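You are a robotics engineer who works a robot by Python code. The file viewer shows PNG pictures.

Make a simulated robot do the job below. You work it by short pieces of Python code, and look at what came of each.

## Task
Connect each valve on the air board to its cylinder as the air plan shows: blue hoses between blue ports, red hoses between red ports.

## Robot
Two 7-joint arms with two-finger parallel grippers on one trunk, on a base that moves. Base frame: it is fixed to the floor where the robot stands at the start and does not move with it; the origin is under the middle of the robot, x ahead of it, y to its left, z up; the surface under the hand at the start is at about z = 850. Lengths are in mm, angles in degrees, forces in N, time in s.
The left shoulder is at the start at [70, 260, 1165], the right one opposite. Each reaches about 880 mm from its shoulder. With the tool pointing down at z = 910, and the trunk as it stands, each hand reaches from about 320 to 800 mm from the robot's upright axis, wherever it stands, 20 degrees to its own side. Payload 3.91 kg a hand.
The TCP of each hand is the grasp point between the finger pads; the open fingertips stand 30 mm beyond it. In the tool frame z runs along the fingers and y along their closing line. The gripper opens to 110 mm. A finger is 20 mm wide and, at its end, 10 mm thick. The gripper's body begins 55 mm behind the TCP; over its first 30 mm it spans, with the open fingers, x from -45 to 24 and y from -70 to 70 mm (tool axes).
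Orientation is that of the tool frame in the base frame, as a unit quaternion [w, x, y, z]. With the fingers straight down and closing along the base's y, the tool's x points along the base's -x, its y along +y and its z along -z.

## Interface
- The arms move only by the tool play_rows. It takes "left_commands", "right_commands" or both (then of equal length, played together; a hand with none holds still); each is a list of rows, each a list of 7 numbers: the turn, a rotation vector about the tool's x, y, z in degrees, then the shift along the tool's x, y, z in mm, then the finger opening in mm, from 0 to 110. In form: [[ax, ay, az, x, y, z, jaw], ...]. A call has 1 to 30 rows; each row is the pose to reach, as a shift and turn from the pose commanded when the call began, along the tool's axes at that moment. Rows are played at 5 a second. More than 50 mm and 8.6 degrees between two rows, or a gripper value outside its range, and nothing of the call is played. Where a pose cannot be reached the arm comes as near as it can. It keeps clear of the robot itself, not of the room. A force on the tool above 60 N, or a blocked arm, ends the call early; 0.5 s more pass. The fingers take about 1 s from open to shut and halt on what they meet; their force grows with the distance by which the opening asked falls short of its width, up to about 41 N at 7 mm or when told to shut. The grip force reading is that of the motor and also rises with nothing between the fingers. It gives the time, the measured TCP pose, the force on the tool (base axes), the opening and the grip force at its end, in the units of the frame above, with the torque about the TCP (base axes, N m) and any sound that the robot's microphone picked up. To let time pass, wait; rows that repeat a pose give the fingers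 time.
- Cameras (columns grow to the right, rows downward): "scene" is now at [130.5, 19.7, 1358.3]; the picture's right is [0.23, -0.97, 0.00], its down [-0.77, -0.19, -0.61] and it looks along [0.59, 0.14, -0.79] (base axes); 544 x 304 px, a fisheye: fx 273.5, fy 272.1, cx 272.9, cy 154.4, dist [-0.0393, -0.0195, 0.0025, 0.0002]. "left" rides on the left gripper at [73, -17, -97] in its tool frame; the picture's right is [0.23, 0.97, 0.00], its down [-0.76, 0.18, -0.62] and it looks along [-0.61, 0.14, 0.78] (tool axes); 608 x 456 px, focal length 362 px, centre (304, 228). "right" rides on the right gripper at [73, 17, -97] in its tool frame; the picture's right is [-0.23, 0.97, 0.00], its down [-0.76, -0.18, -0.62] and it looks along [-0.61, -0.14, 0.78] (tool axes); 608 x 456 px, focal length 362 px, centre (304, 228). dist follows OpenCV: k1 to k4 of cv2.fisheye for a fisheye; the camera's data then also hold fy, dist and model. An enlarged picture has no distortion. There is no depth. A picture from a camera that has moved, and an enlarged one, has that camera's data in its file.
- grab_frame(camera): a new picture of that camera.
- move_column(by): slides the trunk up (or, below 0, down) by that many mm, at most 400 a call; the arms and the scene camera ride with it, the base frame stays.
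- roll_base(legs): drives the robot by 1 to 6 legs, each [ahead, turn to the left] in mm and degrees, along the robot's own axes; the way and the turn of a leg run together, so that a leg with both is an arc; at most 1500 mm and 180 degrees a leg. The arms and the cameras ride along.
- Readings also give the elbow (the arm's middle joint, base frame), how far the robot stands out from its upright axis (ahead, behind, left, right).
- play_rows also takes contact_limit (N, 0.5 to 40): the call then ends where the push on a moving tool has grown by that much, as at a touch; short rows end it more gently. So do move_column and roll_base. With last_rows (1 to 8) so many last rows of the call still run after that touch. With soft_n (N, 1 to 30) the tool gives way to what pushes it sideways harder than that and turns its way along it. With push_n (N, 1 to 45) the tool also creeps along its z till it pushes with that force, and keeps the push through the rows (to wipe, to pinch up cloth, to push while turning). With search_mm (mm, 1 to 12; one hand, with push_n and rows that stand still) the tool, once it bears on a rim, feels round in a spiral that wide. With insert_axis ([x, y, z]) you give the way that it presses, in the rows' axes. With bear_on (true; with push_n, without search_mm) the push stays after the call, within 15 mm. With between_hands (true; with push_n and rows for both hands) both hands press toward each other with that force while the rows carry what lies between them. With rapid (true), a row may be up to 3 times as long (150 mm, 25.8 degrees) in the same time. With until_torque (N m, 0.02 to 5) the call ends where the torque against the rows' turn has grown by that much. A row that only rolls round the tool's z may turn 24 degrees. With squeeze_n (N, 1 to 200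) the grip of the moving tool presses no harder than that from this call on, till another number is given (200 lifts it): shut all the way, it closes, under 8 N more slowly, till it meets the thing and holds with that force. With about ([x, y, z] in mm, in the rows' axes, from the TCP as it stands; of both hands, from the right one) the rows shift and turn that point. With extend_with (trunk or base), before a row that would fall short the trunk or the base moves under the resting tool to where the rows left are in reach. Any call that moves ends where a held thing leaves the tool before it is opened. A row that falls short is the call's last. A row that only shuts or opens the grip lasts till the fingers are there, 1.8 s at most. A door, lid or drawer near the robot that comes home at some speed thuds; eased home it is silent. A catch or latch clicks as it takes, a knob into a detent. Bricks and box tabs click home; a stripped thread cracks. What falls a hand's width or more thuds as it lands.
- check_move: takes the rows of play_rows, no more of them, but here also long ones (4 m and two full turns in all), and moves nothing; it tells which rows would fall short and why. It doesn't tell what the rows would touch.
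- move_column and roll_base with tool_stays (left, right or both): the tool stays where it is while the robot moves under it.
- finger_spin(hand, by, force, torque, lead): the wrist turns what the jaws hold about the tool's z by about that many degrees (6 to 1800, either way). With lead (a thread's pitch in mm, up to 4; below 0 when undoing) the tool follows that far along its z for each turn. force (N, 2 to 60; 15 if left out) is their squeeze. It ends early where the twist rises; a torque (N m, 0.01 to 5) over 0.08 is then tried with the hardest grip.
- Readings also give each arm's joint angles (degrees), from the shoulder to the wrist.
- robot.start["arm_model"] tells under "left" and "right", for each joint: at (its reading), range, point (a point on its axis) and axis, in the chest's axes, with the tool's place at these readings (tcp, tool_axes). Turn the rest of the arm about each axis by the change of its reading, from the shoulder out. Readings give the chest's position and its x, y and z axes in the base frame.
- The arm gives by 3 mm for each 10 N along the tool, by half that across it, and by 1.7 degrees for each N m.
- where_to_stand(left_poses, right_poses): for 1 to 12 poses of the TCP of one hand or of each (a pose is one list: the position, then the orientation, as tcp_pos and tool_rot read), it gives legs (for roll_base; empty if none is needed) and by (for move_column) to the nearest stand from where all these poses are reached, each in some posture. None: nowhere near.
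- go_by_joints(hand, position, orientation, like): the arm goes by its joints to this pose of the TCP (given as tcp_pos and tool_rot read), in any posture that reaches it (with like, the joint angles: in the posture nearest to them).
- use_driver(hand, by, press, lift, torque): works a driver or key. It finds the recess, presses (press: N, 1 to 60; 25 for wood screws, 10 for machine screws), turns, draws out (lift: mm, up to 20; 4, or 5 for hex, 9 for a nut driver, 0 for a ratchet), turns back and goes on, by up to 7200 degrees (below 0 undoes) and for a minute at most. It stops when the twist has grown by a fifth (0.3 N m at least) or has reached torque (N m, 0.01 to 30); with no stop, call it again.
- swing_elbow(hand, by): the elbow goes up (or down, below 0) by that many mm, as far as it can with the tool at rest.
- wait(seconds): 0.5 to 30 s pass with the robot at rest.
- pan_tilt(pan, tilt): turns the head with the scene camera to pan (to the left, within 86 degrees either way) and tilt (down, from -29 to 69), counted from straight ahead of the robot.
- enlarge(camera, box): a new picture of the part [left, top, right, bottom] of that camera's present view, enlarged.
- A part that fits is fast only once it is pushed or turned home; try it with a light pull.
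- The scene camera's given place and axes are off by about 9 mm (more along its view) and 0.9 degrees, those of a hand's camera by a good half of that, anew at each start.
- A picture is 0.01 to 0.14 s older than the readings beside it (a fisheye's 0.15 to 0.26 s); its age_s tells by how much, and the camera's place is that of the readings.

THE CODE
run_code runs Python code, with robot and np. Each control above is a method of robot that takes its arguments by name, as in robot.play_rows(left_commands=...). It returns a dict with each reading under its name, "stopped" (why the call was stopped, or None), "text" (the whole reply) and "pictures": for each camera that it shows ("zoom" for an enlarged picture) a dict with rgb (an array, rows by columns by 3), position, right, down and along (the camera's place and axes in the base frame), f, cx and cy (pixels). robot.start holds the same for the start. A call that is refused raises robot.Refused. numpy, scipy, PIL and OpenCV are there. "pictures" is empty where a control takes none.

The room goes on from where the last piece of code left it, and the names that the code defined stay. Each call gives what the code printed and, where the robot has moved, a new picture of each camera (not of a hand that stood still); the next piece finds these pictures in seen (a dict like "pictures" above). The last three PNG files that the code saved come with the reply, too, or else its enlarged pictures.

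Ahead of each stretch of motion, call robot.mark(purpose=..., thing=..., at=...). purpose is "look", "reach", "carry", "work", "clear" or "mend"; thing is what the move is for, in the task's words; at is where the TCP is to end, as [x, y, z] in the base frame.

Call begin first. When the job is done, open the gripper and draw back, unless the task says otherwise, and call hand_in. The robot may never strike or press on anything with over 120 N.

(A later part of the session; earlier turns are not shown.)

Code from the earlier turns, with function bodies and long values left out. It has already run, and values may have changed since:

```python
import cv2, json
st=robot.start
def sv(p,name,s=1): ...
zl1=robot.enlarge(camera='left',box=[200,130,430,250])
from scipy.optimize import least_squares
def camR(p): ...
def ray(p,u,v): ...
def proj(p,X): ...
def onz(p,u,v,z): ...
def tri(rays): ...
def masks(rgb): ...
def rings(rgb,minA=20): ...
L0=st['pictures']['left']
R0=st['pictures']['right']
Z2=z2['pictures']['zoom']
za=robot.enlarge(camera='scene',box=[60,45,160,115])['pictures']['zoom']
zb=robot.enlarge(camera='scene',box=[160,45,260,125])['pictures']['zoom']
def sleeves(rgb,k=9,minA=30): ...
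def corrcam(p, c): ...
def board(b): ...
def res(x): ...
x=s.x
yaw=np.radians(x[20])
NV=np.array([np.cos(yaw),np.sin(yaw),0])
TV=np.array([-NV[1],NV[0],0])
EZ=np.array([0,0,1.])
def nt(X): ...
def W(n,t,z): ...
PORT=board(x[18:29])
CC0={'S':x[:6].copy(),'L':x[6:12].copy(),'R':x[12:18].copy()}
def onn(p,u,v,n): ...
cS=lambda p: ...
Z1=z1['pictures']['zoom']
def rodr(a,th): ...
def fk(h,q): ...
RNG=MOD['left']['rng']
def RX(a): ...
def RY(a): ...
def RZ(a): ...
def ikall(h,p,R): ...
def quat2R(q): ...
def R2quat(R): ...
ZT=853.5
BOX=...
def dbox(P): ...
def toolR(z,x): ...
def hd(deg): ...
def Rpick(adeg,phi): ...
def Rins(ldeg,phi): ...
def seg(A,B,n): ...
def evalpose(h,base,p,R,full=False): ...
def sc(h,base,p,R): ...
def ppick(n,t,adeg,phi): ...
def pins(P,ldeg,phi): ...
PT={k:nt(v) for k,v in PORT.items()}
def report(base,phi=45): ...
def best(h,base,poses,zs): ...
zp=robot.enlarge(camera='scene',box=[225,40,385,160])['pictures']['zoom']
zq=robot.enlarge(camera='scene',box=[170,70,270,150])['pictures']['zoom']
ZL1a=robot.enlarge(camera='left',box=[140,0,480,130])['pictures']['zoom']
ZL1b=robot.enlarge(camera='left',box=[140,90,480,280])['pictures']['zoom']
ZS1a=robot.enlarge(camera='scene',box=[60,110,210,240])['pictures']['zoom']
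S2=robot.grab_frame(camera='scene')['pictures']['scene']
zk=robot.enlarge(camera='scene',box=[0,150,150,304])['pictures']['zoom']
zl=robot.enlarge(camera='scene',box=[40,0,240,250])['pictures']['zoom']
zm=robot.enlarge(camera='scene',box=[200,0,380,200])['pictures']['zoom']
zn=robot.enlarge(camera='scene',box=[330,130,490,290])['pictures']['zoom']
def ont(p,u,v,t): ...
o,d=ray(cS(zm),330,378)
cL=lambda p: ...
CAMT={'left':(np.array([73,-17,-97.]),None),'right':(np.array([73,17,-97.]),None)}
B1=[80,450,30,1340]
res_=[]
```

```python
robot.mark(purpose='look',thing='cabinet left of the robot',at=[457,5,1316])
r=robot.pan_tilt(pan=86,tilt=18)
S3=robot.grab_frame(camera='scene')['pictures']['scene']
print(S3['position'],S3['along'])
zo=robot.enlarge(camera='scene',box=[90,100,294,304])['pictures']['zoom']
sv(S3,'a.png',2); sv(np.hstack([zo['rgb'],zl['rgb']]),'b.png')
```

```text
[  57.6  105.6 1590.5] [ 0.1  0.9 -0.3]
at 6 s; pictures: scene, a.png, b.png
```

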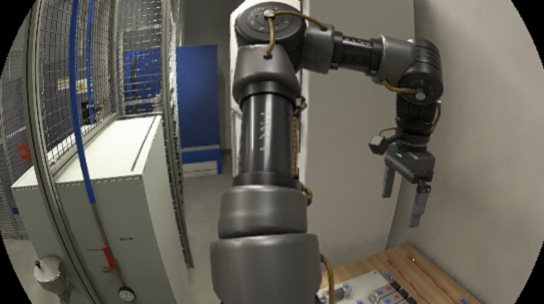

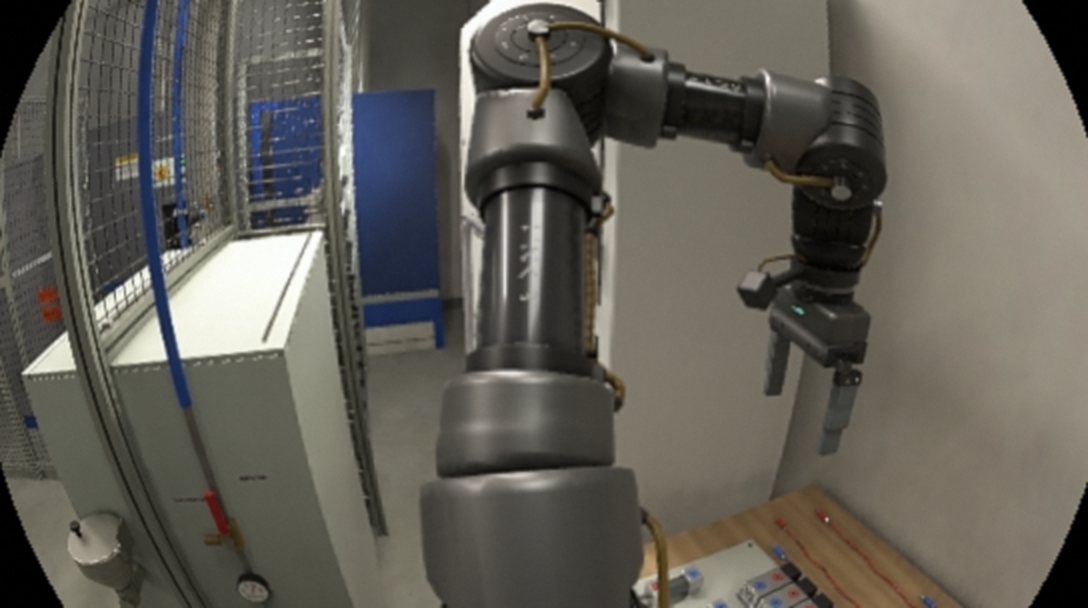

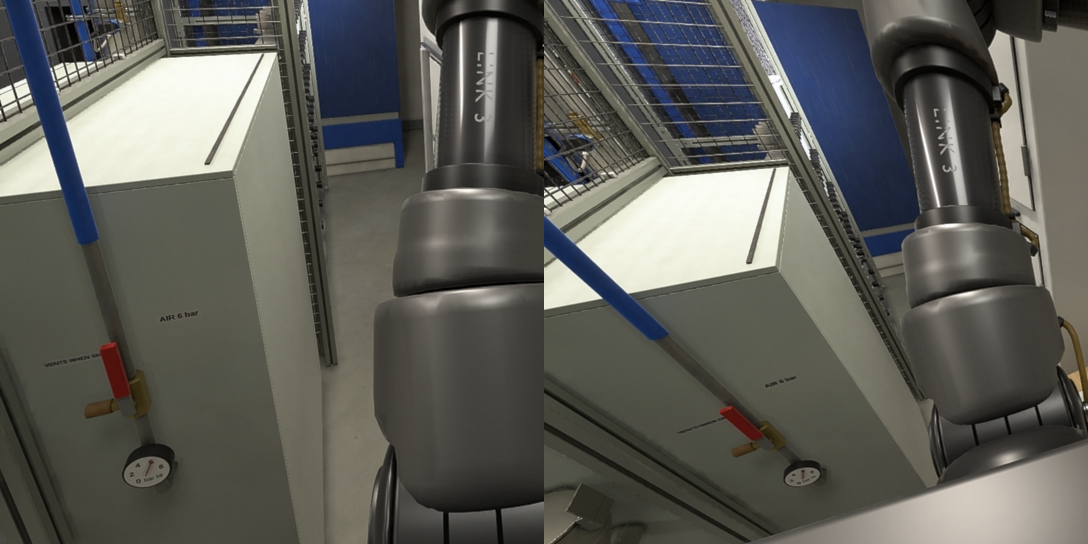

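```python
for nm,a,b in (('corner',(234,177),(777-544,268)),('far corner',(275,54),(789-544,167)),('gauge',(148,470),(802-544,474)),('lever',(109,346),(724-544,408)),('air',(179,316),(780-544,381))):
    X,e=tri([ray(cS(zo),*a),ray(cS(zl),*b)]); print(nm,nt(X),np.array(e))
print('foot',nt(onz(cS(zo),322,367,0)),nt(onz(cS(zo),323,540,0)),nt(onz(cS(zo),330,364,0)))
X,e=tri([ray(cS(S3),620/2,130/2),ray(cS(zm),90,0)]);print(nt(X),e)
for t in (850,900,950): print('pier edge',nt(ont(cS(S3),620/2,130/2,t)),nt(ont(cS(S3),612/2,440/2,t)),nt(ont(cS(zm),118,300,t)))
```

```text
corner [ -40.4  710.3 1337.3] [0.5 0.5]
far corner [ -57.9 1666.3 1320. ] [1.8 1.8]
gauge [-184.5  659.8  976.3] [0.8 0.8]
lever [-187.8  660.8 1168.6] [1.6 1.6]
air [-147.7  762.8 1121.2] [1.5 1.5]
foot [ -60.6 1866.2    0. ] [ -65.4 1183.3    0. ] [ -29.4 1872.7    0. ]
[ -22.  -160.2 1586. ] [np.float64(16.71090603783252), np.float64(16.710906037832647)]
pier edge [ 465.3  850.  1594.9] [ 478.5  850.  1038.3] [ 459.5  850.  1087.6]
pier edge [ 490.3  900.  1595.1] [ 504.4  900.  1002.5] [ 482.4  900.  1058. ]
pier edge [ 515.3  950.  1595.3] [530.2 950.  966.7] [ 505.3  950.  1028.4]
at 6 s; pictures: none, as the robot has not moved
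```

```python
BOX['cab']=([-2000,715,0],[-45,1800,1340]); BOX['gauge']=([-260,650,900],[-140,720,2200])
BL=np.array([b[0] for b in BOX.values()],float);BH=np.array([b[1] for b in BOX.values()],float);BN=list(BOX)
GP=np.array([[x,y,z] for x in(-45,24) for y in(-70,0,70) for z in(-55,-85)]+[[x,y,-115] for x in(-45,30) for y in(-65,0,65)]+[[x,y,30] for x in(-10,10) for y in(-20,20)],float)
def armpts(h,q,base):
    p,R,pts,ax=fk(h,q); sg=1 if h=='left' else -1
    P=np.vstack([seg(pts[1],pts[3],7),seg(pts[3],pts[4],5),pts[5:7],p+GP@R.T,p+R@[82,-20*sg,-112]])
    rad=np.r_[[63]*7,[60,52,50,50,50],50,45,[0]*len(GP),30]
    Rb=RZ(np.array(float(base[2])));return P@Rb.T+[base[0],base[1],base[3]],rad
def clear(h,q,base,skip=()):
    P,rad=armpts(h,q,base); D=dbox(P)-rad[:,None]
    for k in skip: D[:,BN.index(k)]=1e3
    i,j=np.unravel_index(np.argmin(D),D.shape); return D[i,j],BN[j],i
qL=np.array([18,2,-24,112,0,-98,-80.])
for q7 in (-90,90):
    q=qL.copy();q[6]=q7;p,R,pts,_=fk('left',q);print(q7,p+[0,0,1340],'z',R[:,2],'x',R[:,0],'E',pts[3],'P6',pts[5])
```

```text
-90 [544.8 123.9 989.1] z [ 0.5 -0.1 -0.9] x [0.4 0.9 0.2] E [ 213.8  260.7 -351.2] P6 [ 447.7  136.1 -188. ]
90 [544.8 123.9 989.1] z [ 0.5 -0.1 -0.9] x [-0.4 -0.9 -0.2] E [ 213.8  260.7 -351.2] P6 [ 447.7  136.1 -188. ]
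at 6 s; pictures: none, as the robot has not moved
```

```python
from scipy.optimize import minimize
STAND=[130,370]
def viewof(h,q,base,X):
    p,R,_,_=fk(h,q);Rb=RZ(np.array(float(base[2])));o=np.array([base[0],base[1],base[3]])
    c=Rb@(p+R@CAMT[h][0])+o;Rc=Rb@R@CAMT[h][1];d=(np.atleast_2d(X)-c)@Rc
    return np.c_[304+362*d[:,0]/d[:,2],228+362*d[:,1]/d[:,2]],c,d[:,2]
def costL(q):
    c=0
    for th in (0,25,45,60,72):
        for z in (1260,1400): c+=max(0,60-clear('left',q,STAND+[th,z])[0])**2/100
    P,rad=armpts('left',q,STAND+[25,1280])
    # keep off the room of the right hand
    qd=np.maximum(np.array([330,100,800])-P,P-np.array([950,660,1150]));d=np.linalg.norm(np.maximum(qd,0),axis=1)+np.minimum(qd.max(1),0)-rad
    c+=max(0,30-d.min())**2/100
    P,rad=armpts('left',q,[0,0,0,0]);qd=np.maximum(np.array([-110,-180,-500])-P,P-np.array([135,180,70]));d=(np.linalg.norm(np.maximum(qd,0),axis=1)-rad)[7:]
    c+=max(0,40-d.min())**2/100
    uv,cam,dep=viewof('left',q,STAND+[25,1340],[540,400,900]); c+=np.sum((uv[0]-[304,120])**2)/1500+(1e3 if dep[0]<0 else 0)
    m=np.minimum(q-RNG[:,0],RNG[:,1]-q); c+=np.sum(np.maximum(0,12-m)**2)/10
    return c
rs=np.random.RandomState(0);out=[]
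for i in range(6):
    q0=np.array([5,0,-10,125,0,-80,-90.])+rs.randn(7)*[15,3,15,8,20,20,30]
    s=minimize(costL,q0,method='Powell',options=dict(maxfev=900)); out.append((s.fun,s.x))
for f,q in sorted(out,key=lambda a:a[0]):
    p,R,pts,_=fk('left',q);uv,cam,_=viewof('left',q,STAND+[25,1340],[540,400,900]);print(round(f,1),q,'tcp',p+[0,0,1340],'z',R[:,2],'uv',uv[0],'cam',cam)
```

```text
83.0 [-57.5 -10.  -82.9 121.8  53.6   0.1   5.3] tcp [  96.2 -119.2 1048.2] z [ 0.8 -0.3 -0.5] uv [306.3 122.6] cam [ 176.   227.8 1082. ]
123.9 [  25.6  -23.   -49.5  136.6  -11.  -111.1 -160.6] tcp [ 365.5 -119.8 1243.3] z [ 0.6 -0.6 -0.5] uv [254.4 300.9] cam [ 472.3  446.7 1355.7]
156.5 [  16.9  -22.9   -0.3  140.9   -5.7 -113.3 -160.1] tcp [ 480.8  131.5 1152.3] z [ 0.7 -0.3 -0.7] uv [321.5 340.6] cam [ 465.2  752.3 1249.9]
184.3 [ -2.8   1.1 -19.7 143.2 -26.1 -80.9 -96. ] tcp [ 420.6   84.4 1072.6] z [ 0.8 -0.4 -0.5] uv [258.6 324.7] cam [ 403.8  694.9 1143.1]
300.2 [   6.7  -24.8    8.   121.9   -6.  -101.4 -131.9] tcp [487.7 128.1 985.7] z [ 0.4 -0.3 -0.8] uv [259.  364.1] cam [ 467.1  777.5 1058.4]
1000.3 [145.7 -11.  -25.1 119.6  54.6 -66.6   5.3] tcp [ -68.1  123.5 1893.1] z [-0.2 -0.1  1. ] uv [304.3 119.6] cam [  93.4  430.7 1800.1]
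at 6 s; pictures: none, as the robot has not moved
```

```python
B0=[0,0,-np.degrees(yaw),1340]
qa=np.array(r['left_joint angles']); qh=np.array([-6,2,0,22,0,-14,0.])
def segcheck(h,q0,q1,base,n=13):
    Qs=[q0+(q1-q0)*s for s in np.linspace(0,1,n)]; P=np.array([fk(h,q)[0] for q in Qs])
    d=P[-1]-P[0];u=d/np.linalg.norm(d);s=np.clip((P-P[0])@u,0,np.linalg.norm(d));dev=np.linalg.norm(P-P[0]-s[:,None]*u,axis=1).max()
    return min(clear(h,q,base)[0] for q in Qs),dev,min(P[0,2],P[-1,2])-P[:,2].min()
def cw(q):
    c=0
    for a,b in ((qa,q),(q,qh)):
        cl,dev,sink=segcheck('left',a,b,B0,9); c+=max(0,90-cl)**2/50+max(0,dev-130)**2/100+max(0,sink-20)**2/50+np.abs(a-b).max()/20+np.linalg.norm(a-b)/20
    m=np.minimum(q-RNG[:,0],RNG[:,1]-q); return c+np.sum(np.maximum(0,8-m)**2)
out=[]
for q0 in ([-40,70,0,100,-50,0,60],[-20,50,10,70,-40,-20,50],[-45,40,0,100,-20,-50,30]):
    s=minimize(cw,np.array(q0,float),method='Powell',options=dict(maxfev=500)); out.append((s.fun,s.x))
    print(round(s.fun,1),s.x,fk('left',s.x)[0]+[0,0,1340],segcheck('left',qa,s.x,B0),segcheck('left',s.x,qh,B0))
print(fk('left',qh)[0]+[0,0,1340],segcheck('left',qa,qh,B0))
```

```text
490.9 [-37.8  71.2  -0.2 100.3 -51.5  -2.7  60.3] [219.3 520.4 831.4] (np.float64(-14.57156513542418), np.float64(96.28524214461689), np.float64(0.0)) (np.float64(-51.40692857956185), np.float64(147.097379390299), np.float64(0.0))
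437.5 [-20.2  51.6  10.3  70.  -77.4 108.6  70.3] [ 294.7  533.5 1078. ] (np.float64(31.34215576496588), np.float64(48.24499863325509), np.float64(0.0)) (np.float64(-39.77632353557124), np.float64(144.02843829565828), np.float64(0.0))
25.1 [-58.   40.9  -8.  111.  -52.2  52.6  76.6] [ 25.3 205.1 969.7] (np.float64(78.81974856275336), np.float64(140.6643560993218), np.float64(5.028927812562017)) (np.float64(101.9195351802168), np.float64(94.20493812634817), np.float64(0.0))
[123.5 290.3 465. ] (np.float64(-65.38333117312618), np.float64(388.0986368178228), np.float64(0.0))
at 6 s; pictures: none, as the robot has not moved
```

```python
def selfclear(h,q):
    P,rad=armpts(h,q,[0,0,0,0]);P=P[5:];rad=rad[5:]
    qd=np.maximum(np.array([-110,-180,-260])-P,P-np.array([135,180,70]));d=np.linalg.norm(np.maximum(qd,0),axis=1)+np.minimum(qd.max(1),0)-rad
    d2=np.hypot(P[:,0],P[:,1])-130-rad; d2[P[:,2]>300]=1e3
    return min(d.min(),d2.min())
def cw(q):
    c=0
    for a,b in ((qa,q),(q,qh)):
        cl,dev,sink=segcheck('left',a,b,B0,9); c+=max(0,80-cl)**2/50+max(0,dev-150)**2/100+max(0,sink-20)**2/50+np.abs(a-b).max()/20+np.linalg.norm(a-b)/20
    c+=max(0,90-selfclear('left',q))**2/50+max(0,70-selfclear('left',(q+qh)/2))**2/50
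    m=np.minimum(q-RNG[:,0],RNG[:,1]-q); return c+np.sum(np.maximum(0,8-m)**2)
qh=np.array([-8,3,0,22,0,-14,0.])
s=minimize(cw,np.array([-56,46,0,103,-45,52,70.]),method='Powell',options=dict(maxfev=1200));qw=s.x
print(round(s.fun,1),s.x,fk('left',s.x)[0]+[0,0,1340],segcheck('left',qa,s.x,B0),segcheck('left',s.x,qh,B0),selfclear('left',qw),selfclear('left',qh))
for a,b in ((qa,qw),(qw,qh)):
    for f in np.linspace(0,1,6): q=a+(b-a)*f; print(q,nt(fk('left',q)[0]+[0,0,1340]),nt(fk('left',q)[2][3]+[0,0,1340]),clear('left',q,B0),selfclear('left',q))
```

```text
19.6 [-51.5  85.1 -26.4  81.5 -56.1  30.8  77.2] [-64.8 594.9 885.5] (np.float64(67.53301181073275), np.float64(146.62732239183316), np.float64(0.0)) (np.float64(95.99476113619784), np.float64(149.11897758394727), np.float64(0.0)) 330.12112123467296 48.25842629213831
[  2.5 139.1   3.7 113.1 -71.6  46.7 121.7] [ 458.   401.5 1357.6] [ 210.9  468.4 1628.6] (np.float64(332.06607414506743), 'gauge', np.int64(6)) 269.1422732179659
[ -8.3 128.3  -2.3 106.8 -68.5  43.5 112.8] [ 475.2  438.9 1251.6] [ 268.2  506.9 1566.8] (np.float64(320.8748421234109), 'cyl', np.int64(33)) 285.9092464556671
[-19.1 117.5  -8.3 100.5 -65.4  40.3 103.9] [ 449.7  481.3 1133.5] [ 298.   540.6 1491.5] (np.float64(200.53436857487168), 'cyl', np.int64(33)) 302.7174590825162
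[-29.9 106.7 -14.4  94.2 -62.3  37.1  95. ] [ 374.4  524.8 1019.7] [ 296.7  568.8 1413.1] (np.float64(100.12311126531462), 'cyl', np.int64(33)) 320.7799266558974
[-40.7  95.9 -20.4  87.8 -59.2  33.9  86.1] [249.5 563.9 930.6] [ 264.8  590.2 1342.6] (np.float64(70.00176340229332), 'table', np.int64(18)) 331.50624257355037
[-51.5  85.1 -26.4  81.5 -56.1  30.8  77.2] [ 84.7 592.4 885.5] [ 207.   603.3 1289.8] (np.float64(133.96248009864755), 'cab', np.int64(36)) 330.12112123467296
[-51.5  85.1 -26.4  81.5 -56.1  30.8  77.2] [ 84.7 592.4 885.5] [ 207.   603.3 1289.8] (np.float64(133.96248009864755), 'cab', np.int64(36)) 330.12112123467296
[-42.8  68.7 -21.1  69.6 -44.9  21.8  61.8] [140.9 577.4 761.2] [ 141.6  591.8 1212. ] (np.float64(104.1767090701344), 'table', np.int64(28)) 307.2997901657766
[-34.1  52.2 -15.8  57.7 -33.7  12.9  46.3] [191.8 556.2 661.4] [  99.5  546.4 1126.1] (np.float64(98.64621144167555), 'table', np.int64(12)) 261.9980560214419
[-25.4  35.8 -10.6  45.8 -22.4   3.9  30.9] [214.  512.5 576.4] [  83.7  470.9 1047. ] (np.float64(120.9418816938911), 'table', np.int64(12)) 197.77061854043654
[-16.7  19.4  -5.3  33.9 -11.2  -5.   15.4] [202.6 422.  504.8] [ 91.7 372.  988.5] (np.float64(144.9851267224877), 'table', np.int64(11)) 122.5361262073132
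[ -8.   3.   0.  22.   0. -14.   0.] [165.8 272.8 464.3] [115.9 259.2 961.6] (np.float64(149.23616159068058), 'table', np.int64(10)) 48.25842629213831
at 6 s; pictures: none, as the robot has not moved
```

```python
def chestpose(r): return np.array(r['chest position'],float),np.array(r['chest axes'],float).T
def gobj(h,q,r):
    o,Rc=chestpose(r); p,R,_,_=fk(h,q)
    return robot.go_by_joints(hand=h,position=list(map(float,Rc@p+o)),orientation=R2quat(Rc@R),like=list(map(float,q)))
robot.mark(purpose='clear',thing='left arm, for the drive to the air board',at=[93,305,464])
r=gobj('left',qw,r); print(r['stopped'],r['left_joint angles'],r['time_s'])
if r['stopped'] is None and np.abs(np.array(r['left_joint angles'])-qw).max()<15:
    r=gobj('left',qh,r); print(r['text'])
```

```text
None [-49.8, 84.8, -28.1, 80.9, -56.3, 30.9, 76.9] 8.0
time_s: 11.3
left_tcp_pos: [91.8, 308.0, 464.5]
left_tool_rot: [0.0, 0.004, 1.0, 0.026]
left_wrist_force: [0.8, -0.4, 0.3]
left_wrist_torque: [0.02, -0.01, 0.01]
left_gripper_width: 110.0
left_grasp_force: 0.1
left_joint angles: [-8.8, 3.7, -2.8, 23.9, -0.2, -15.0, 2.9]
left_elbow: [43.9, 286.4, 960.6]
right_tcp_pos: [456.3, 5.7, 1315.7]
right_tool_rot: [0.0, 0.0, 1.0, 0.001]
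right_wrist_force: [-0.4, -0.3, 0.0]
right_wrist_torque: [0.01, 0.0, 0.01]
right_gripper_width: 110.1
right_grasp_force: 0.1
right_joint angles: [137.7, -1.6, -111.3, 94.0, -63.1, 45.9, -172.4]
right_elbow: [332.9, -220.9, 1610.7]
trunk travel left (down, up): [-850.0, 90.0]
robot x, y, heading: [0.6, -0.1, 0.0]
stands out: [504.0, 284.0, 377.0, 323.0]
chest position: [1.2, -0.1, 1340.4]
chest axes: [[1.0, 0.0, -0.0001], [0.0, 1.0, -0.0003], [0.0001, 0.0003, 1.0]]
head pan, tilt: [86.0, 18.0]
at 11 s; pictures: scene, left
```

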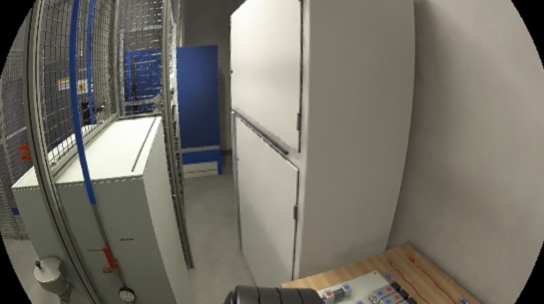

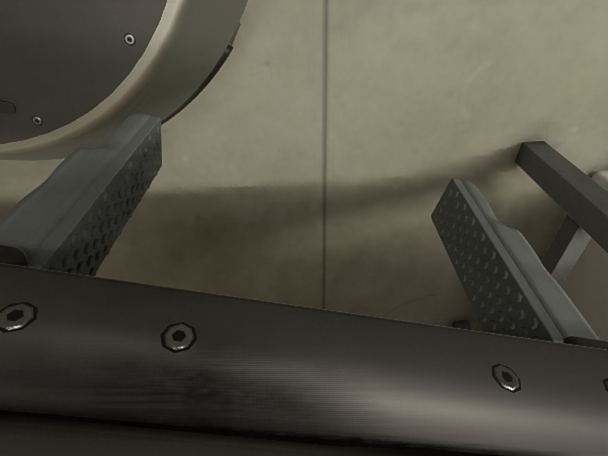

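```python
BOX['lwall']=([440,840,0],[2000,2000,2500]); BOX['leg']=([380,650,0],[460,715,830])
BL=np.array([b[0] for b in BOX.values()],float);BH=np.array([b[1] for b in BOX.values()],float);BN=list(BOX)
def simlegs(b,legs,n=12):
    b=np.array(b[:3],float);out=[b.copy()]
    for d,a in legs:
        for i in range(n):
            th=b[2]+a/n/2; b=b+[d/n*np.cos(np.radians(th)),d/n*np.sin(np.radians(th)),a/n]; out.append(b.copy())
    return out
qL=np.array(r['left_joint angles']);qR=np.array(r['right_joint angles'])
def pathclear(legs,b0=B0):
    P=simlegs(b0,legs); 
    cl=min((clear('left',qL,list(b)+[1340])+(tuple(b.round()),) for b in P),key=lambda a:a[0]); cr=min((clear('right',qR,list(b)+[1340])+(tuple(b.round()),) for b in P),key=lambda a:a[0])
    cb=min(dbox(np.array([b[0],b[1],150]))[[BN.index(k) for k in ('cab','leg','lwall')]].min()-290 for b in P)
    return P[-1],cl,cr,cb
tgt=np.array([125,375,27.]);ch=np.degrees(np.arctan2(tgt[1],tgt[0]));D=np.hypot(*tgt[:2])
half=ch-tgt[2]
legs=[[0,ch+half-B0[2]],[D*np.radians(half)/np.sin(np.radians(half)),-2*half]];print(legs,pathclear(legs))
legs=[[0,ch-B0[2]],[D,0],[0,tgt[2]-ch]];print(legs,pathclear(legs))
for a0 in (85,95):
    f=lambda x:simlegs(B0,[[0,a0-B0[2]],[x[0],0],[x[1],tgt[2]-a0]])[-1][:2]-tgt[:2]
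    x_=least_squares(f,[100,300]).x;legs=[[0,a0-B0[2]],[x_[0],0],[x_[1],tgt[2]-a0]];print(legs,pathclear(legs))
```

```text
[[0, np.float64(130.48150670352794)], [np.float64(438.14594628619517), np.float64(-89.13010235415598)]] (array([125.1, 375.3,  27. ]), (np.float64(9.723686931288512), 'cab', np.int64(18), (np.float64(65.0), np.float64(334.0), np.float64(42.0))), (np.float64(49.88003296604374), 'gauge', np.int64(18), (np.float64(-28.0), np.float64(105.0), np.float64(94.0))), np.float64(84.78117164890926))
[[0, np.float64(85.91645552644997)], [np.float64(395.28470752104744), 0], [0, np.float64(-44.56505117707799)]] (array([125., 375.,  27.]), (np.float64(-9.268033472294633), 'cab', np.int64(18), (np.float64(125.0), np.float64(375.0), np.float64(49.0))), (np.float64(56.26157473114969), 'lwall', np.int64(12), (np.float64(125.0), np.float64(375.0), np.float64(57.0))), np.float64(85.03333185198346))
[[0, np.float64(99.35140434937196)], [np.float64(218.78204928824564), 0], [np.float64(197.7153637863714), np.float64(-58.0)]] (array([125., 375.,  27.]), (np.float64(-4.354713447288077), 'cab', np.int64(18), (np.float64(84.0), np.float64(347.0), np.float64(42.0))), (np.float64(46.33552563104576), 'cab', np.int64(18), (np.float64(17.0), np.float64(200.0), np.float64(85.0))), np.float64(85.03333185198363))
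[[0, np.float64(109.35140434937196)], [np.float64(129.6084834948971), 0], [np.float64(298.21527865200943), np.float64(-68.0)]] (array([125., 375.,  27.]), (np.float64(5.528354100558033), 'cab', np.int64(24), (np.float64(103.0), np.float64(363.0), np.float64(33.0))), (np.float64(30.110724875315125), 'gauge', np.int64(18), (np.float64(-11.0), np.float64(129.0), np.float64(95.0))), np.float64(85.03333185198369))
at 11 s; pictures: none, as the robot has not moved
```

```python
rows=[[0,0,0,-15,-32,0,110],[0,0,0,-30,-65,0,110]]
print(robot.check_move(left_commands=rows)['text'])
robot.mark(purpose='clear',thing='left arm, for the drive to the air board',at=[122,243,464])
r=robot.play_rows(left_commands=rows); print(r['text'])
qL=np.array(r['left_joint angles'])
legs=[[0,ch-B0[2]],[D,0],[0,tgt[2]-ch]];print(legs,pathclear(legs))
```

```text
every row is in reach
time_s: 12.2
left_tcp_pos: [122.2, 243.2, 463.7]
left_tool_rot: [0.0, 0.004, 1.0, 0.026]
left_wrist_force: [-0.2, 0.4, 1.0]
left_wrist_torque: [0.01, 0.01, -0.03]
left_gripper_width: 110.0
left_grasp_force: 0.1
left_joint angles: [-3.1, -2.8, -1.3, 16.3, 6.1, -13.2, -0.6]
left_elbow: [84.7, 239.0, 960.5]
right_tcp_pos: [459.8, 3.8, 1316.1]
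right_tool_rot: [-0.001, 0.0, 1.0, 0.001]
right_wrist_force: [-0.1, 0.2, -0.5]
right_wrist_torque: [-0.01, 0.0, -0.02]
right_gripper_width: 110.1
right_grasp_force: 0.0
right_joint angles: [137.6, -1.6, -111.3, 94.0, -63.1, 45.8, -172.4]
right_elbow: [332.9, -220.9, 1610.7]
left joints allow a turn about the tool's z of: [320.0, -310.0]
trunk travel left (down, up): [-850.0, 90.0]
robot x, y, heading: [0.6, -0.1, 0.0]
stands out: [506.0, 284.0, 323.0, 324.0]
chest position: [2.0, 0.0, 1339.7]
chest axes: [[1.0, 0.0, -0.0011], [0.0, 1.0, 0.0004], [0.0011, -0.0004, 1.0]]
head pan, tilt: [86.0, 18.0]
[[0, np.float64(85.91645552644997)], [np.float64(395.28470752104744), 0], [0, np.float64(-44.56505117707799)]] (array([125., 375.,  27.]), (np.float64(30.78057517181286), 'cab', np.int64(18), (np.float64(125.0), np.float64(375.0), np.float64(53.0))), (np.float64(56.26157473114969), 'lwall', np.int64(12), (np.float64(125.0), np.float64(375.0), np.float64(57.0))), np.float64(85.03333185198346))
at 12 s; pictures: scene, left
```

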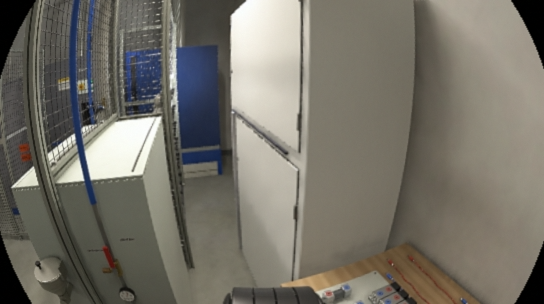

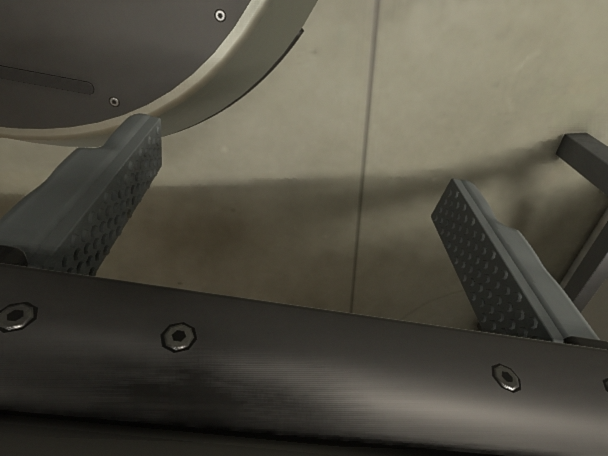

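```python
robot.mark(purpose='reach',thing='air board',at=[30,458,1316])
r=robot.pan_tilt(pan=-20,tilt=56)
r=robot.roll_base(legs=[[0,float(ch-B0[2])]]); print(r['text'])
S4=robot.grab_frame(camera='scene')['pictures']['scene']; sv(S4,'a.png',2)
```

```text
time_s: 18.6
left_tcp_pos: [-235.4, 133.1, 462.1]
left_tool_rot: [-0.019, -0.689, 0.724, 0.018]
left_wrist_force: [0.4, -0.6, 0.2]
left_wrist_torque: [0.01, 0.01, 0.0]
left_gripper_width: 110.0
left_grasp_force: 0.0
left_joint angles: [-2.8, -2.8, -1.3, 15.8, 6.0, -12.9, -0.5]
left_elbow: [-236.8, 94.8, 960.9]
right_tcp_pos: [17.6, 457.5, 1316.4]
right_tool_rot: [0.0, -0.69, 0.724, 0.0]
right_wrist_force: [-0.4, -0.1, -0.4]
right_wrist_torque: [-0.02, 0.03, 0.04]
right_gripper_width: 110.1
right_grasp_force: 0.1
right_joint angles: [137.6, -1.5, -111.4, 94.1, -63.1, 45.8, -172.4]
right_elbow: [236.8, 323.4, 1611.0]
trunk travel left (down, up): [-850.0, 90.0]
robot x, y, heading: [-2.5, -0.7, 87.2]
stands out: [505.0, 284.0, 323.0, 324.0]
chest position: [0.6, 0.4, 1339.8]
chest axes: [[0.0464, 0.9989, -0.0001], [-0.9989, 0.0464, 0.0003], [0.0003, 0.0001, 1.0]]
head pan, tilt: [-19.9, 55.9]
at 19 s; pictures: scene, right, left, a.png
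```

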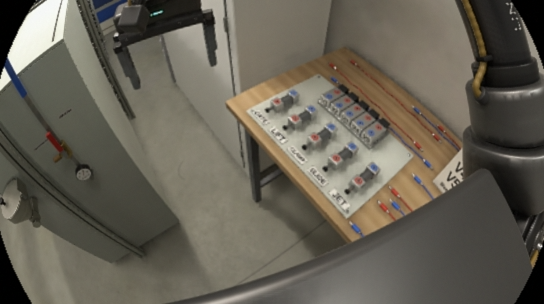

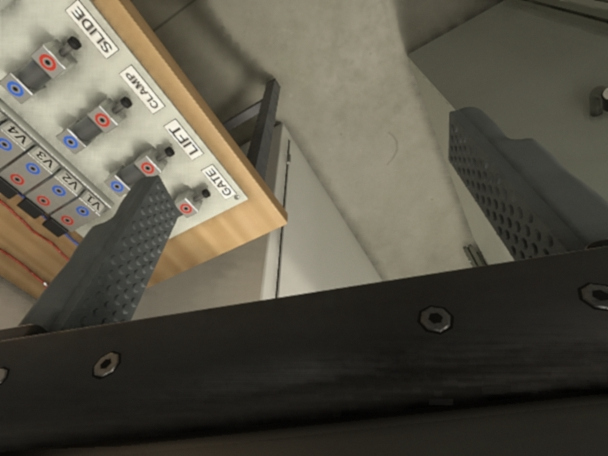

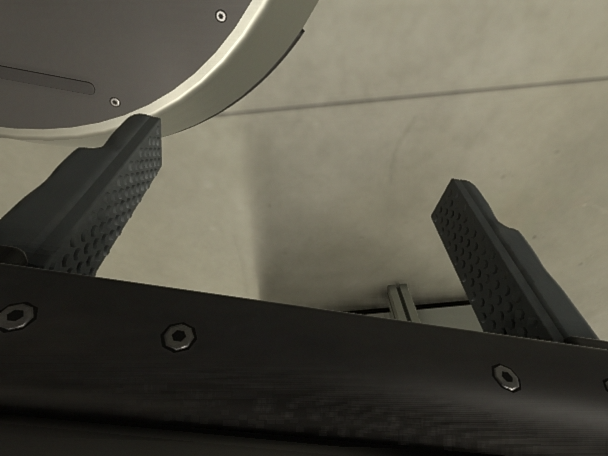

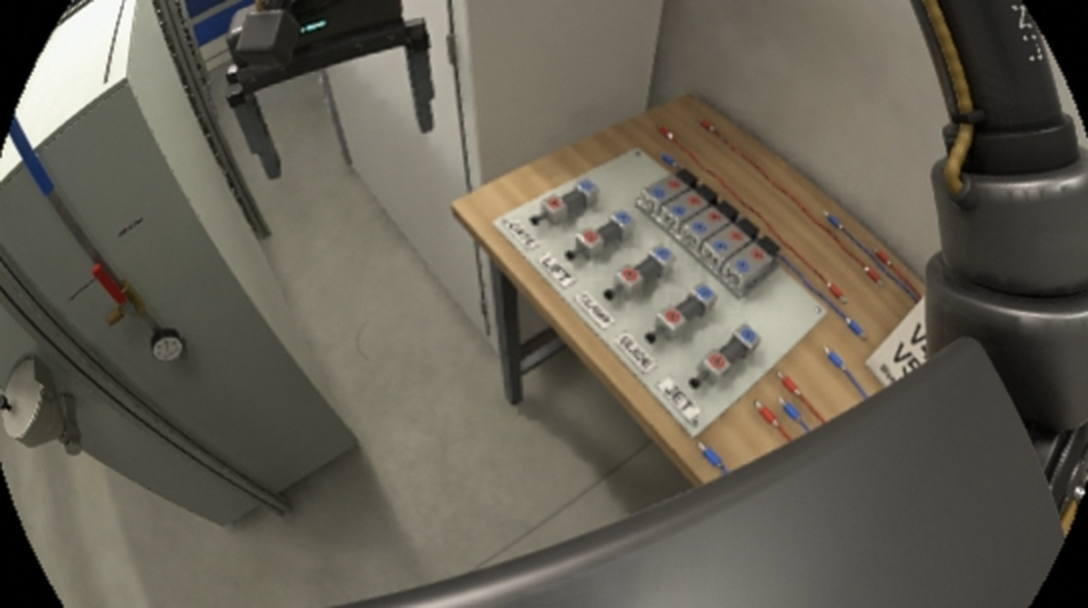

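```python
c4=cS(S4)
print('cab corner',nt(onz(c4,357/2,444/2,0)),'post',nt(onz(c4,287/2,513/2,0)),'tall',nt(onz(c4,500/2,360/2,0)),nt(onz(c4,350/2,165/2,0)),'leg',nt(onz(c4,515/2,403/2,0)))
print('gauge',nt(tri([ray(c4,167/2,345/2),ray(cS(zo),148,470),ray(cS(zl),802-544,474)])[0]),'corner',nt(tri([ray(c4,127/2,79/2),ray(cS(zo),234,177)])[0]))
print('table corner',nt(onz(c4,452/2,203/2,ZT)), 'JET red',nt(onz(c4,716/2,364/2,895)))
print(nt(np.array(r['robot x, y, heading'][:2])),r['robot x, y, heading'][2]-np.degrees(yaw))
```

```text
cab corner [-82.6 845.5   0. ] post [-397.5  772.1    0. ] tall [445.6 828.    0. ] [ 445.8 2030.2    0. ] leg [396.8 677.9   0. ]
gauge [-181.1  652.9  985.4] corner [ -43.6  722.9 1332.8]
table corner [337.1 732.9 853.5] JET red [450.  222.9 895. ]
[-2.6 -0.1] 72.84859565062803
at 19 s; pictures: none, as the robot has not moved
```

```python
robot.mark(purpose='reach',thing='air board',at=[360,700,1316])
r=robot.roll_base(legs=[[400,0],[0,-46]]); print(r['text'])
def basenow(r):
    b=r['robot x, y, heading']; return list(nt(np.array(b[:2])))+[b[2]-np.degrees(yaw),r['chest position'][2]]
print(basenow(r))
S5=robot.grab_frame(camera='scene')['pictures']['scene']; sv(S5,'a.png',2)
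```

```text
time_s: 23.3
left_tcp_pos: [-47.7, 664.0, 463.5]
left_tool_rot: [-0.009, -0.348, 0.937, 0.024]
left_wrist_force: [-0.1, -0.2, 0.9]
left_wrist_torque: [0.0, 0.0, 0.0]
left_gripper_width: 110.0
left_grasp_force: 0.2
left_joint angles: [-2.4, -2.8, -1.3, 14.8, 6.0, -12.5, -0.5]
left_elbow: [-74.6, 641.3, 962.6]
right_tcp_pos: [361.8, 705.3, 1316.1]
right_tool_rot: [0.0, -0.35, 0.937, 0.0]
right_wrist_force: [-0.8, -0.4, 0.3]
right_wrist_torque: [-0.01, -0.02, 0.0]
right_gripper_width: 110.1
right_grasp_force: 0.0
right_joint angles: [137.6, -1.5, -111.3, 94.2, -63.1, 45.8, -172.3]
right_elbow: [416.6, 452.6, 1609.0]
trunk travel left (down, up): [-850.0, 90.0]
robot x, y, heading: [18.3, 397.3, 40.9]
stands out: [504.0, 284.0, 323.0, 323.0]
chest position: [19.1, 400.4, 1339.6]
chest axes: [[0.7544, 0.6564, 0.0], [-0.6564, 0.7544, -0.0007], [-0.0004, 0.0005, 1.0]]
head pan, tilt: [-19.9, 55.9]
[np.float64(116.20699707186333), np.float64(380.3657632221122), np.float64(26.54859565062803), 1339.6]
at 23 s; pictures: scene, right, left, a.png
```

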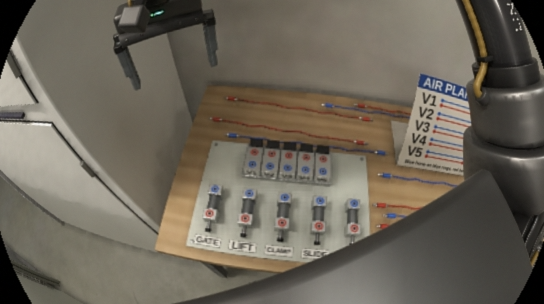

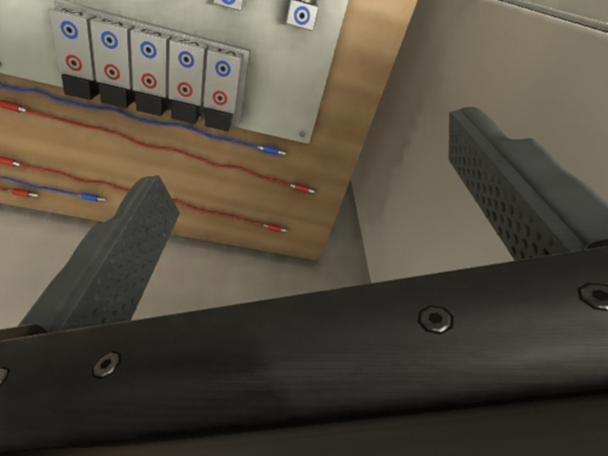

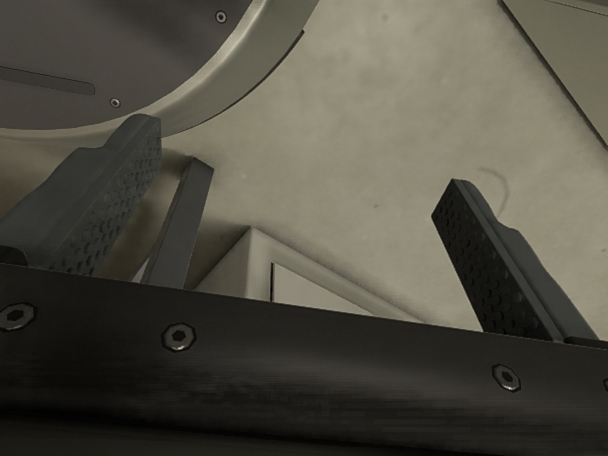

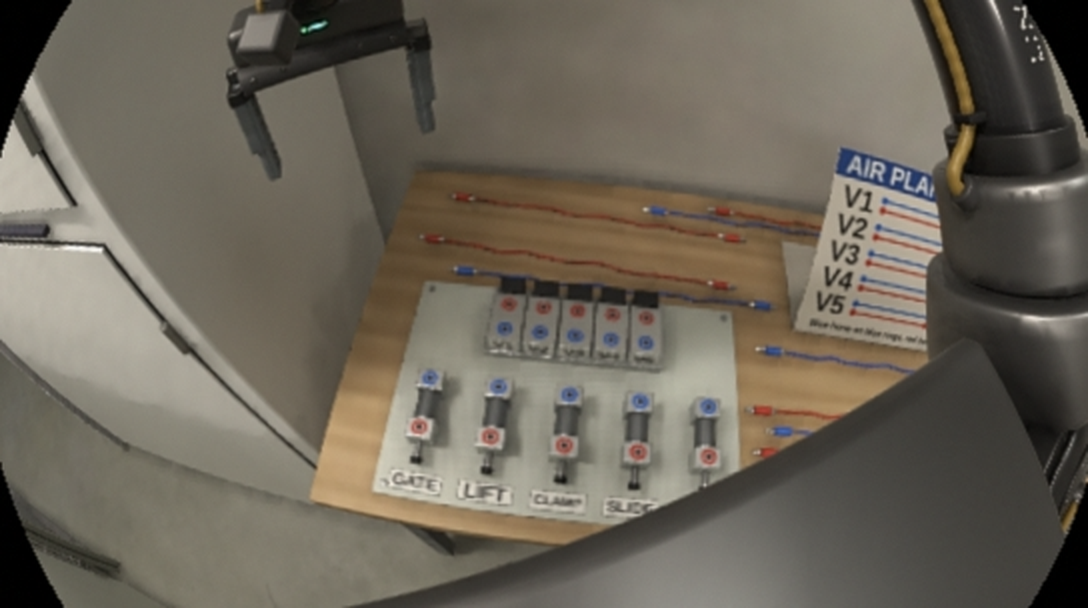

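```python
from scipy.ndimage import map_coordinates,gaussian_filter
def warp(p,C,ex,ey,half,res):
    g=np.arange(-half,half+1e-6,res);X,Y=np.meshgrid(g,g)
    uv=proj(p,C+X.reshape(-1,1)*ex+Y.reshape(-1,1)*ey).astype(np.float32)
    if p.get('model')!='fisheye': uv=uv-PXO
    return cv2.remap(p['rgb'],uv[:,0].reshape(X.shape),uv[:,1].reshape(X.shape),cv2.INTER_CUBIC,borderValue=(0,0,0)),g
PXO=0.5
def colsig(im,c):
    f=im.astype(float)+8
    return (f[...,0]-(f[...,1]+f[...,2])/2)/f.sum(-1)*2 if c=='r' else (f[...,2]-f[...,0])/f.sum(-1)*2
RO,RI=10.0,5.5
def findring(p,P,c,search=8,dbg=False):
    """returns the ring's centre on the port plane, or None"""
    uv=proj(p,P)[0];H,Wd=p['rgb'].shape[:2]
    if ((P-p['position'])@p['along'])<30 or not(0<uv[0]<Wd and 0<uv[1]<H): return None
    res=0.25;im,g=warp(p,P,NV,TV,search+14,res);s=np.clip(colsig(im,c),0,0.6).astype(np.float32)
    k=np.arange(-13,13.01,res);rr=np.hypot(*np.meshgrid(k,k));T=((rr>RI)&(rr<RO)).astype(np.float32);T-=T.mean()
    M=cv2.matchTemplate(s,T,cv2.TM_CCOEFF_NORMED);j,i=np.unravel_index(M.argmax(),M.shape)
    if M.max()<0.45: return None
    c0=np.array([g[0]+(i+52)*res,g[0]+(j+52)*res]); s=gaussian_filter(colsig(im,c),1)
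    for it in range(2):
        pts=[]
        for a in np.radians(np.arange(0,360,5)):
            u=np.array([np.cos(a),np.sin(a)]);rs_=np.arange(7.5,12.6,0.1);q=(c0+rs_[:,None]*u-g[0])/res
            v=map_coordinates(s,[q[:,1],q[:,0]],order=1)
            if v[:4].mean()>0.25 and abs(v[-4:].mean())<0.2:
                th=(v[:4].mean()+v[-4:].mean())/2;k_=np.argmax(v<th)
                if k_>0: pts.append(c0+u*(rs_[k_-1]+0.1*(v[k_-1]-th)/(v[k_-1]-v[k_])))
        if len(pts)<30: return None
        pts=np.array(pts);f=least_squares(lambda x:np.linalg.norm(pts-x[:2],axis=1)-x[2],np.r_[c0,RO],loss='cauchy',f_scale=0.15);c0=f.x[:2]
    ninl=int((np.abs(f.fun)<0.4).sum())
    return dict(X=P+c0[0]*NV+c0[1]*TV,d=c0,r=f.x[2],n=ninl,q=M.max())
def portobs(p,cc,search=10,minn=50):
    pc=corrcam(p,cc);o={}
    for k,P in PORT.items():
        f=findring(pc,P,k[1],search)
        if f and f['n']>=minn: f['uv']=proj(pc,f['X'])[0]; o[k]=f
    return o
R5a=robot.enlarge(camera='right',box=[30,0,350,180])['pictures']['zoom']
S5a=robot.enlarge(camera='scene',box=[190,130,380,250])['pictures']['zoom']
PICS=[('L',L0),('L',zl1['pictures']['zoom']),('L',ZL1a),('L',ZL1b),('R',seen['right']),('R',R5a),('S',Z2),('S',ZS1a),('S',zm),('S',S5a)]
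for c,p in PICS:
    o=portobs(p,CC0[c]); print(c,len(o),np.round(np.mean([f['d'] for f in o.values()],0),2) if o else '',np.round(np.std([f['d'] for f in o.values()],0),2) if o else '', np.round(np.mean([f['r'] for f in o.values()]),2) if o else '')
```

```text
L 20 [0.8 0.5] [0.1 0.1] 10.08
L 10 [0.9 0.6] [0.1 0.1] 10.31
L 18 [0.8 0.8] [0.3 0.3] 10.13
L 13 [1.  0.9] [0.2 0.3] 10.14
R 11 [2.2 1.9] [0.4 0.6] 9.88
R 11 [2.1 1.9] [0.5 0.6] 9.97
S 17 [-0.8 -1. ] [0.1 0.1] 10.32
S 20 [-2.  -1.7] [0.3 0.4] 10.2
S 12 [ 1.7 -1.9] [0.2 0.5] 10.24
S 20 [ 2.2 -0. ] [0.2 0.4] 10.1
at 23 s; pictures: 051_zoom.png, 052_zoom.png
```

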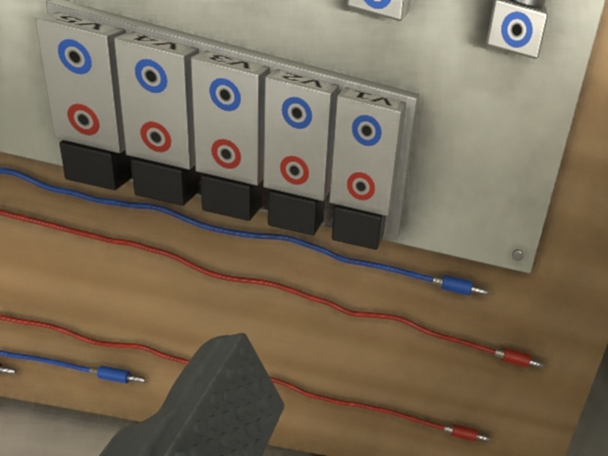

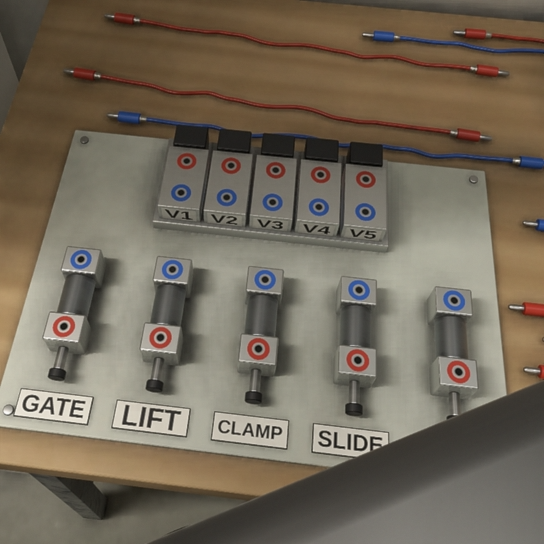

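```python
VIEWS=[]
CC={k:v.copy() for k,v in CC0.items()}; BP=x[18:29].copy()
def addview(c,pics,search=10,minn=50):
    ob={}
    for p in pics:
        for k,f in portobs(p,CC[c],search,minn).items():
            if k not in ob or ob[k][2]<p['f']: ob[k]=((f['uv'][0]-p['cx'])/p['f'],(f['uv'][1]-p['cy'])/p['f'],p['f'])
    p=pics[0]; v=dict(c=c,position=np.array(p['position']),right=p['right'],down=p['down'],along=p['along'],f=1.,cx=0.,cy=0.,keys=list(ob),uv=np.array([ob[k][:2] for k in ob]),w=np.array([min(ob[k][2],1300)/0.25 for k in ob]))
    if len(ob): VIEWS.append(v)
    return v
addview('L',[L0,zl1['pictures']['zoom']]);addview('L',[ZL1a,ZL1b]);addview('R',[R5a]);addview('S',[Z2]);addview('S',[ZS1a]);addview('S',[zm]);addview('S',[S5a])
from scipy.sparse import lil_matrix
def BA(verbose=True):
    global PORT,BP,PT
    nv=len(VIEWS);idx={'S':0,'L':6,'R':12}
    def f(x):
        P=board(x[18:29]);r=[x[0:3]/[4,4,7],x[3:6]/0.55,x[6:9]/[2.5,2.5,4],x[9:12]/.32,x[12:15]/[2.5,2.5,4],x[15:18]/.32,[(x[21]-92)/0.1,(x[22]-70)/.1,(x[23]-48)/.1,x[24]/.2]]
        for i,v in enumerate(VIEWS):
            e=x[29+6*i:35+6*i];c=x[idx[v['c']]:idx[v['c']]+6]+e
            r.append(e/[1.1,1.1,1.1,.1,.1,.1]);r.append(((proj(corrcam(v,c),np.array([P[k] for k in v['keys']]))-v['uv'])*v['w'][:,None]).ravel())
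        return np.concatenate(r)
    x0=np.r_[CC['S'],CC['L'],CC['R'],BP,np.concatenate([v.get('e',np.zeros(6)) for v in VIEWS])]
    s=least_squares(f,x0,loss='soft_l1',f_scale=2,x_scale='jac',max_nfev=25);x=s.x
    CC['S'],CC['L'],CC['R']=x[:6].copy(),x[6:12].copy(),x[12:18].copy();BP=x[18:29].copy();PORT=board(BP);PT={k:nt(v) for k,v in PORT.items()}
    for i,v in enumerate(VIEWS): v['e']=x[29+6*i:35+6*i].copy()
    if verbose:
        sd=np.sqrt(np.diag(np.linalg.inv(s.jac.T@s.jac)))
        print('rms',np.sqrt(np.mean(s.fun**2)),'\nS',np.round(x[:6],2).tolist(),'\nR',np.round(x[12:18],2).tolist(),np.round(sd[12:18],2).tolist(),'\nB',np.round(BP,2).tolist(),np.round(sd[18:29],2).tolist())
        for v in VIEWS[-8:]: print(' ',v['c'],len(v['keys']),np.round(v['e'],2).tolist())
BA()
BOX['plan1']=([660,-360,ZT],[875,66,1000])
BL=np.array([b[0] for b in BOX.values()],float);BH=np.array([b[1] for b in BOX.values()],float);BN=list(BOX)
B=basenow(r)
def fam(p,R,base=None,h='right',step=6):
    r_=evalpose(h,base or B,p,R,True)
    if r_ is None: print('none');return
    Q,s_,m,c,E=r_;o=np.argsort(E[:,2])
    for i in o[::max(1,len(o)//step)]: print('  ',Q[i],int(m[i]),int(c[i]),E[i])
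print('F_l');fam(*ppick(728,589,100,45));print('vb0');fam(*pins(PT['vb0'],270,45));print('F_r');fam(*ppick(720,118,-90,45));print('cb2 270');fam(*pins(PT['cb2'],260,45))
```

```text
rms 0.2305946708456649 
S [-1.52, 1.37, -10.39, -0.74, 0.84, -0.06] 
R [1.45, 1.3, 1.03, 0.04, 0.01, -0.19] [1.84, 2.02, 2.51, 0.21, 0.18, 0.15] 
B [338.67, 508.62, 14.2, 92.01, 69.99, 48.01, 0.02, 153.98, 194.01, 895.29, 903.27] [1.7, 1.53, 0.15, 0.08, 0.07, 0.05, 0.06, 0.17, 0.21, 2.37, 2.4]
  L 20 [-0.11, 0.26, -0.41, -0.04, 0.01, 0.03]
  L 18 [-0.19, -0.36, 0.62, 0.02, -0.01, -0.0]
  R 11 [0.27, 0.25, 0.08, 0.0, 0.0, -0.02]
  S 17 [-0.43, -0.14, 0.6, -0.01, 0.01, -0.04]
  S 20 [0.14, -0.28, -0.59, 0.05, -0.02, -0.02]
  S 12 [-0.09, 0.11, 0.05, -0.01, 0.0, 0.05]
  S 20 [0.26, 0.42, -0.27, -0.05, 0.03, 0.01]
F_l
   [ 39.3  -8.7  37.1  46.2 -67.1 -72.5 147.1] 14 34 [ 508.3  328.8 1063.6]
   [ 39.3 -17.1  49.9  54.6 -50.3 -85.1 124. ] 5 30 [ 478.2  369.3 1067. ]
   [ 41.1   4.    2.4  42.4 -72.4 -42.  172. ] 0 72 [ 550.   275.8 1075.6]
   [ 54.1 -22.9  59.9  48.6  63.2 -77.5  15.4] 0 72 [ 508.3  422.8 1141.7]
   [ 62.9 -20.4  82.6  43.1  71.6 -60.   -3.2] 2 72 [ 541.3  417.6 1176.8]
   [ 71.2 -15.8 112.7  42.9  71.8 -36.3 -20. ] 7 72 [ 572.6  402.4 1208.8]
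   [ 78.   -8.8 144.3  47.8  64.4 -12.5 -37.6] 2 72 [ 602.1  377.2 1237. ]
vb0
   [  13.5  -16.7    2.6  107.5   68.4 -115.  -127.3] 0 60 [349.9 326.5 994.2]
   [ 20.6  22.7 -17.6 106.3 -78.6 -32.5  49.7] 5 85 [ 492.2  123.9 1020. ]
   [ 25.7  31.7 -32.9 107.8 -65.3 -27.5  53.8] 18 83 [ 526.7   88.5 1052.9]
   [ 37.1  40.8 -55.9 109.3 -48.2 -22.5  59.7] 34 77 [ 572.9   63.3 1108.3]
   [ 48.1  44.4 -74.4 110.  -36.5 -20.   64. ] 33 78 [ 602.8   60.6 1151.6]
   [  69.9   43.8 -108.7  110.9  -15.8  -17.3   72. ] 33 84 [ 646.    85.2 1229.5]
   [ 89.  -20.2 140.5 105.6  84.  -34.8 108. ] 0 117 [ 568.2  440.9 1309.4]
F_r
   [ 41.9 -16.5  52.4  74.9  81.5  -5.  168.3] 2 60 [ 491.   370.9 1077.1]
   [ 47.  -19.7  64.7  77.7  72.5   2.4 164. ] 3 60 [ 497.   393.2 1099.9]
   [ 51.6 -21.6  74.9  79.8  64.7   7.6 160. ] 1 60 [ 504.3  407.9 1120.7]
   [ 60.5 -22.9  93.   82.9  49.8  15.  152. ] 0 60 [ 521.9  425.3 1160.7]
   [ 68.5 -22.  109.2  85.1  35.2  19.7 144. ] 1 60 [ 541.9  430.1 1197.8]
   [ 75.6 -19.  124.3  86.5  20.2  22.5 135.8] 3 60 [ 563.9  424.3 1231.6]
   [  80.8   25.3 -141.7   75.8  -78.7   -2.5   82.7] 5 60 [ 665.3  202.9 1259.6]
cb2 270
   [  67.7   51.9 -130.9  130.7   14.2  -37.5   58.9] 13 95 [ 623.3   26.6 1225.3]
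at 23 s; pictures: none, as the robot has not moved
```

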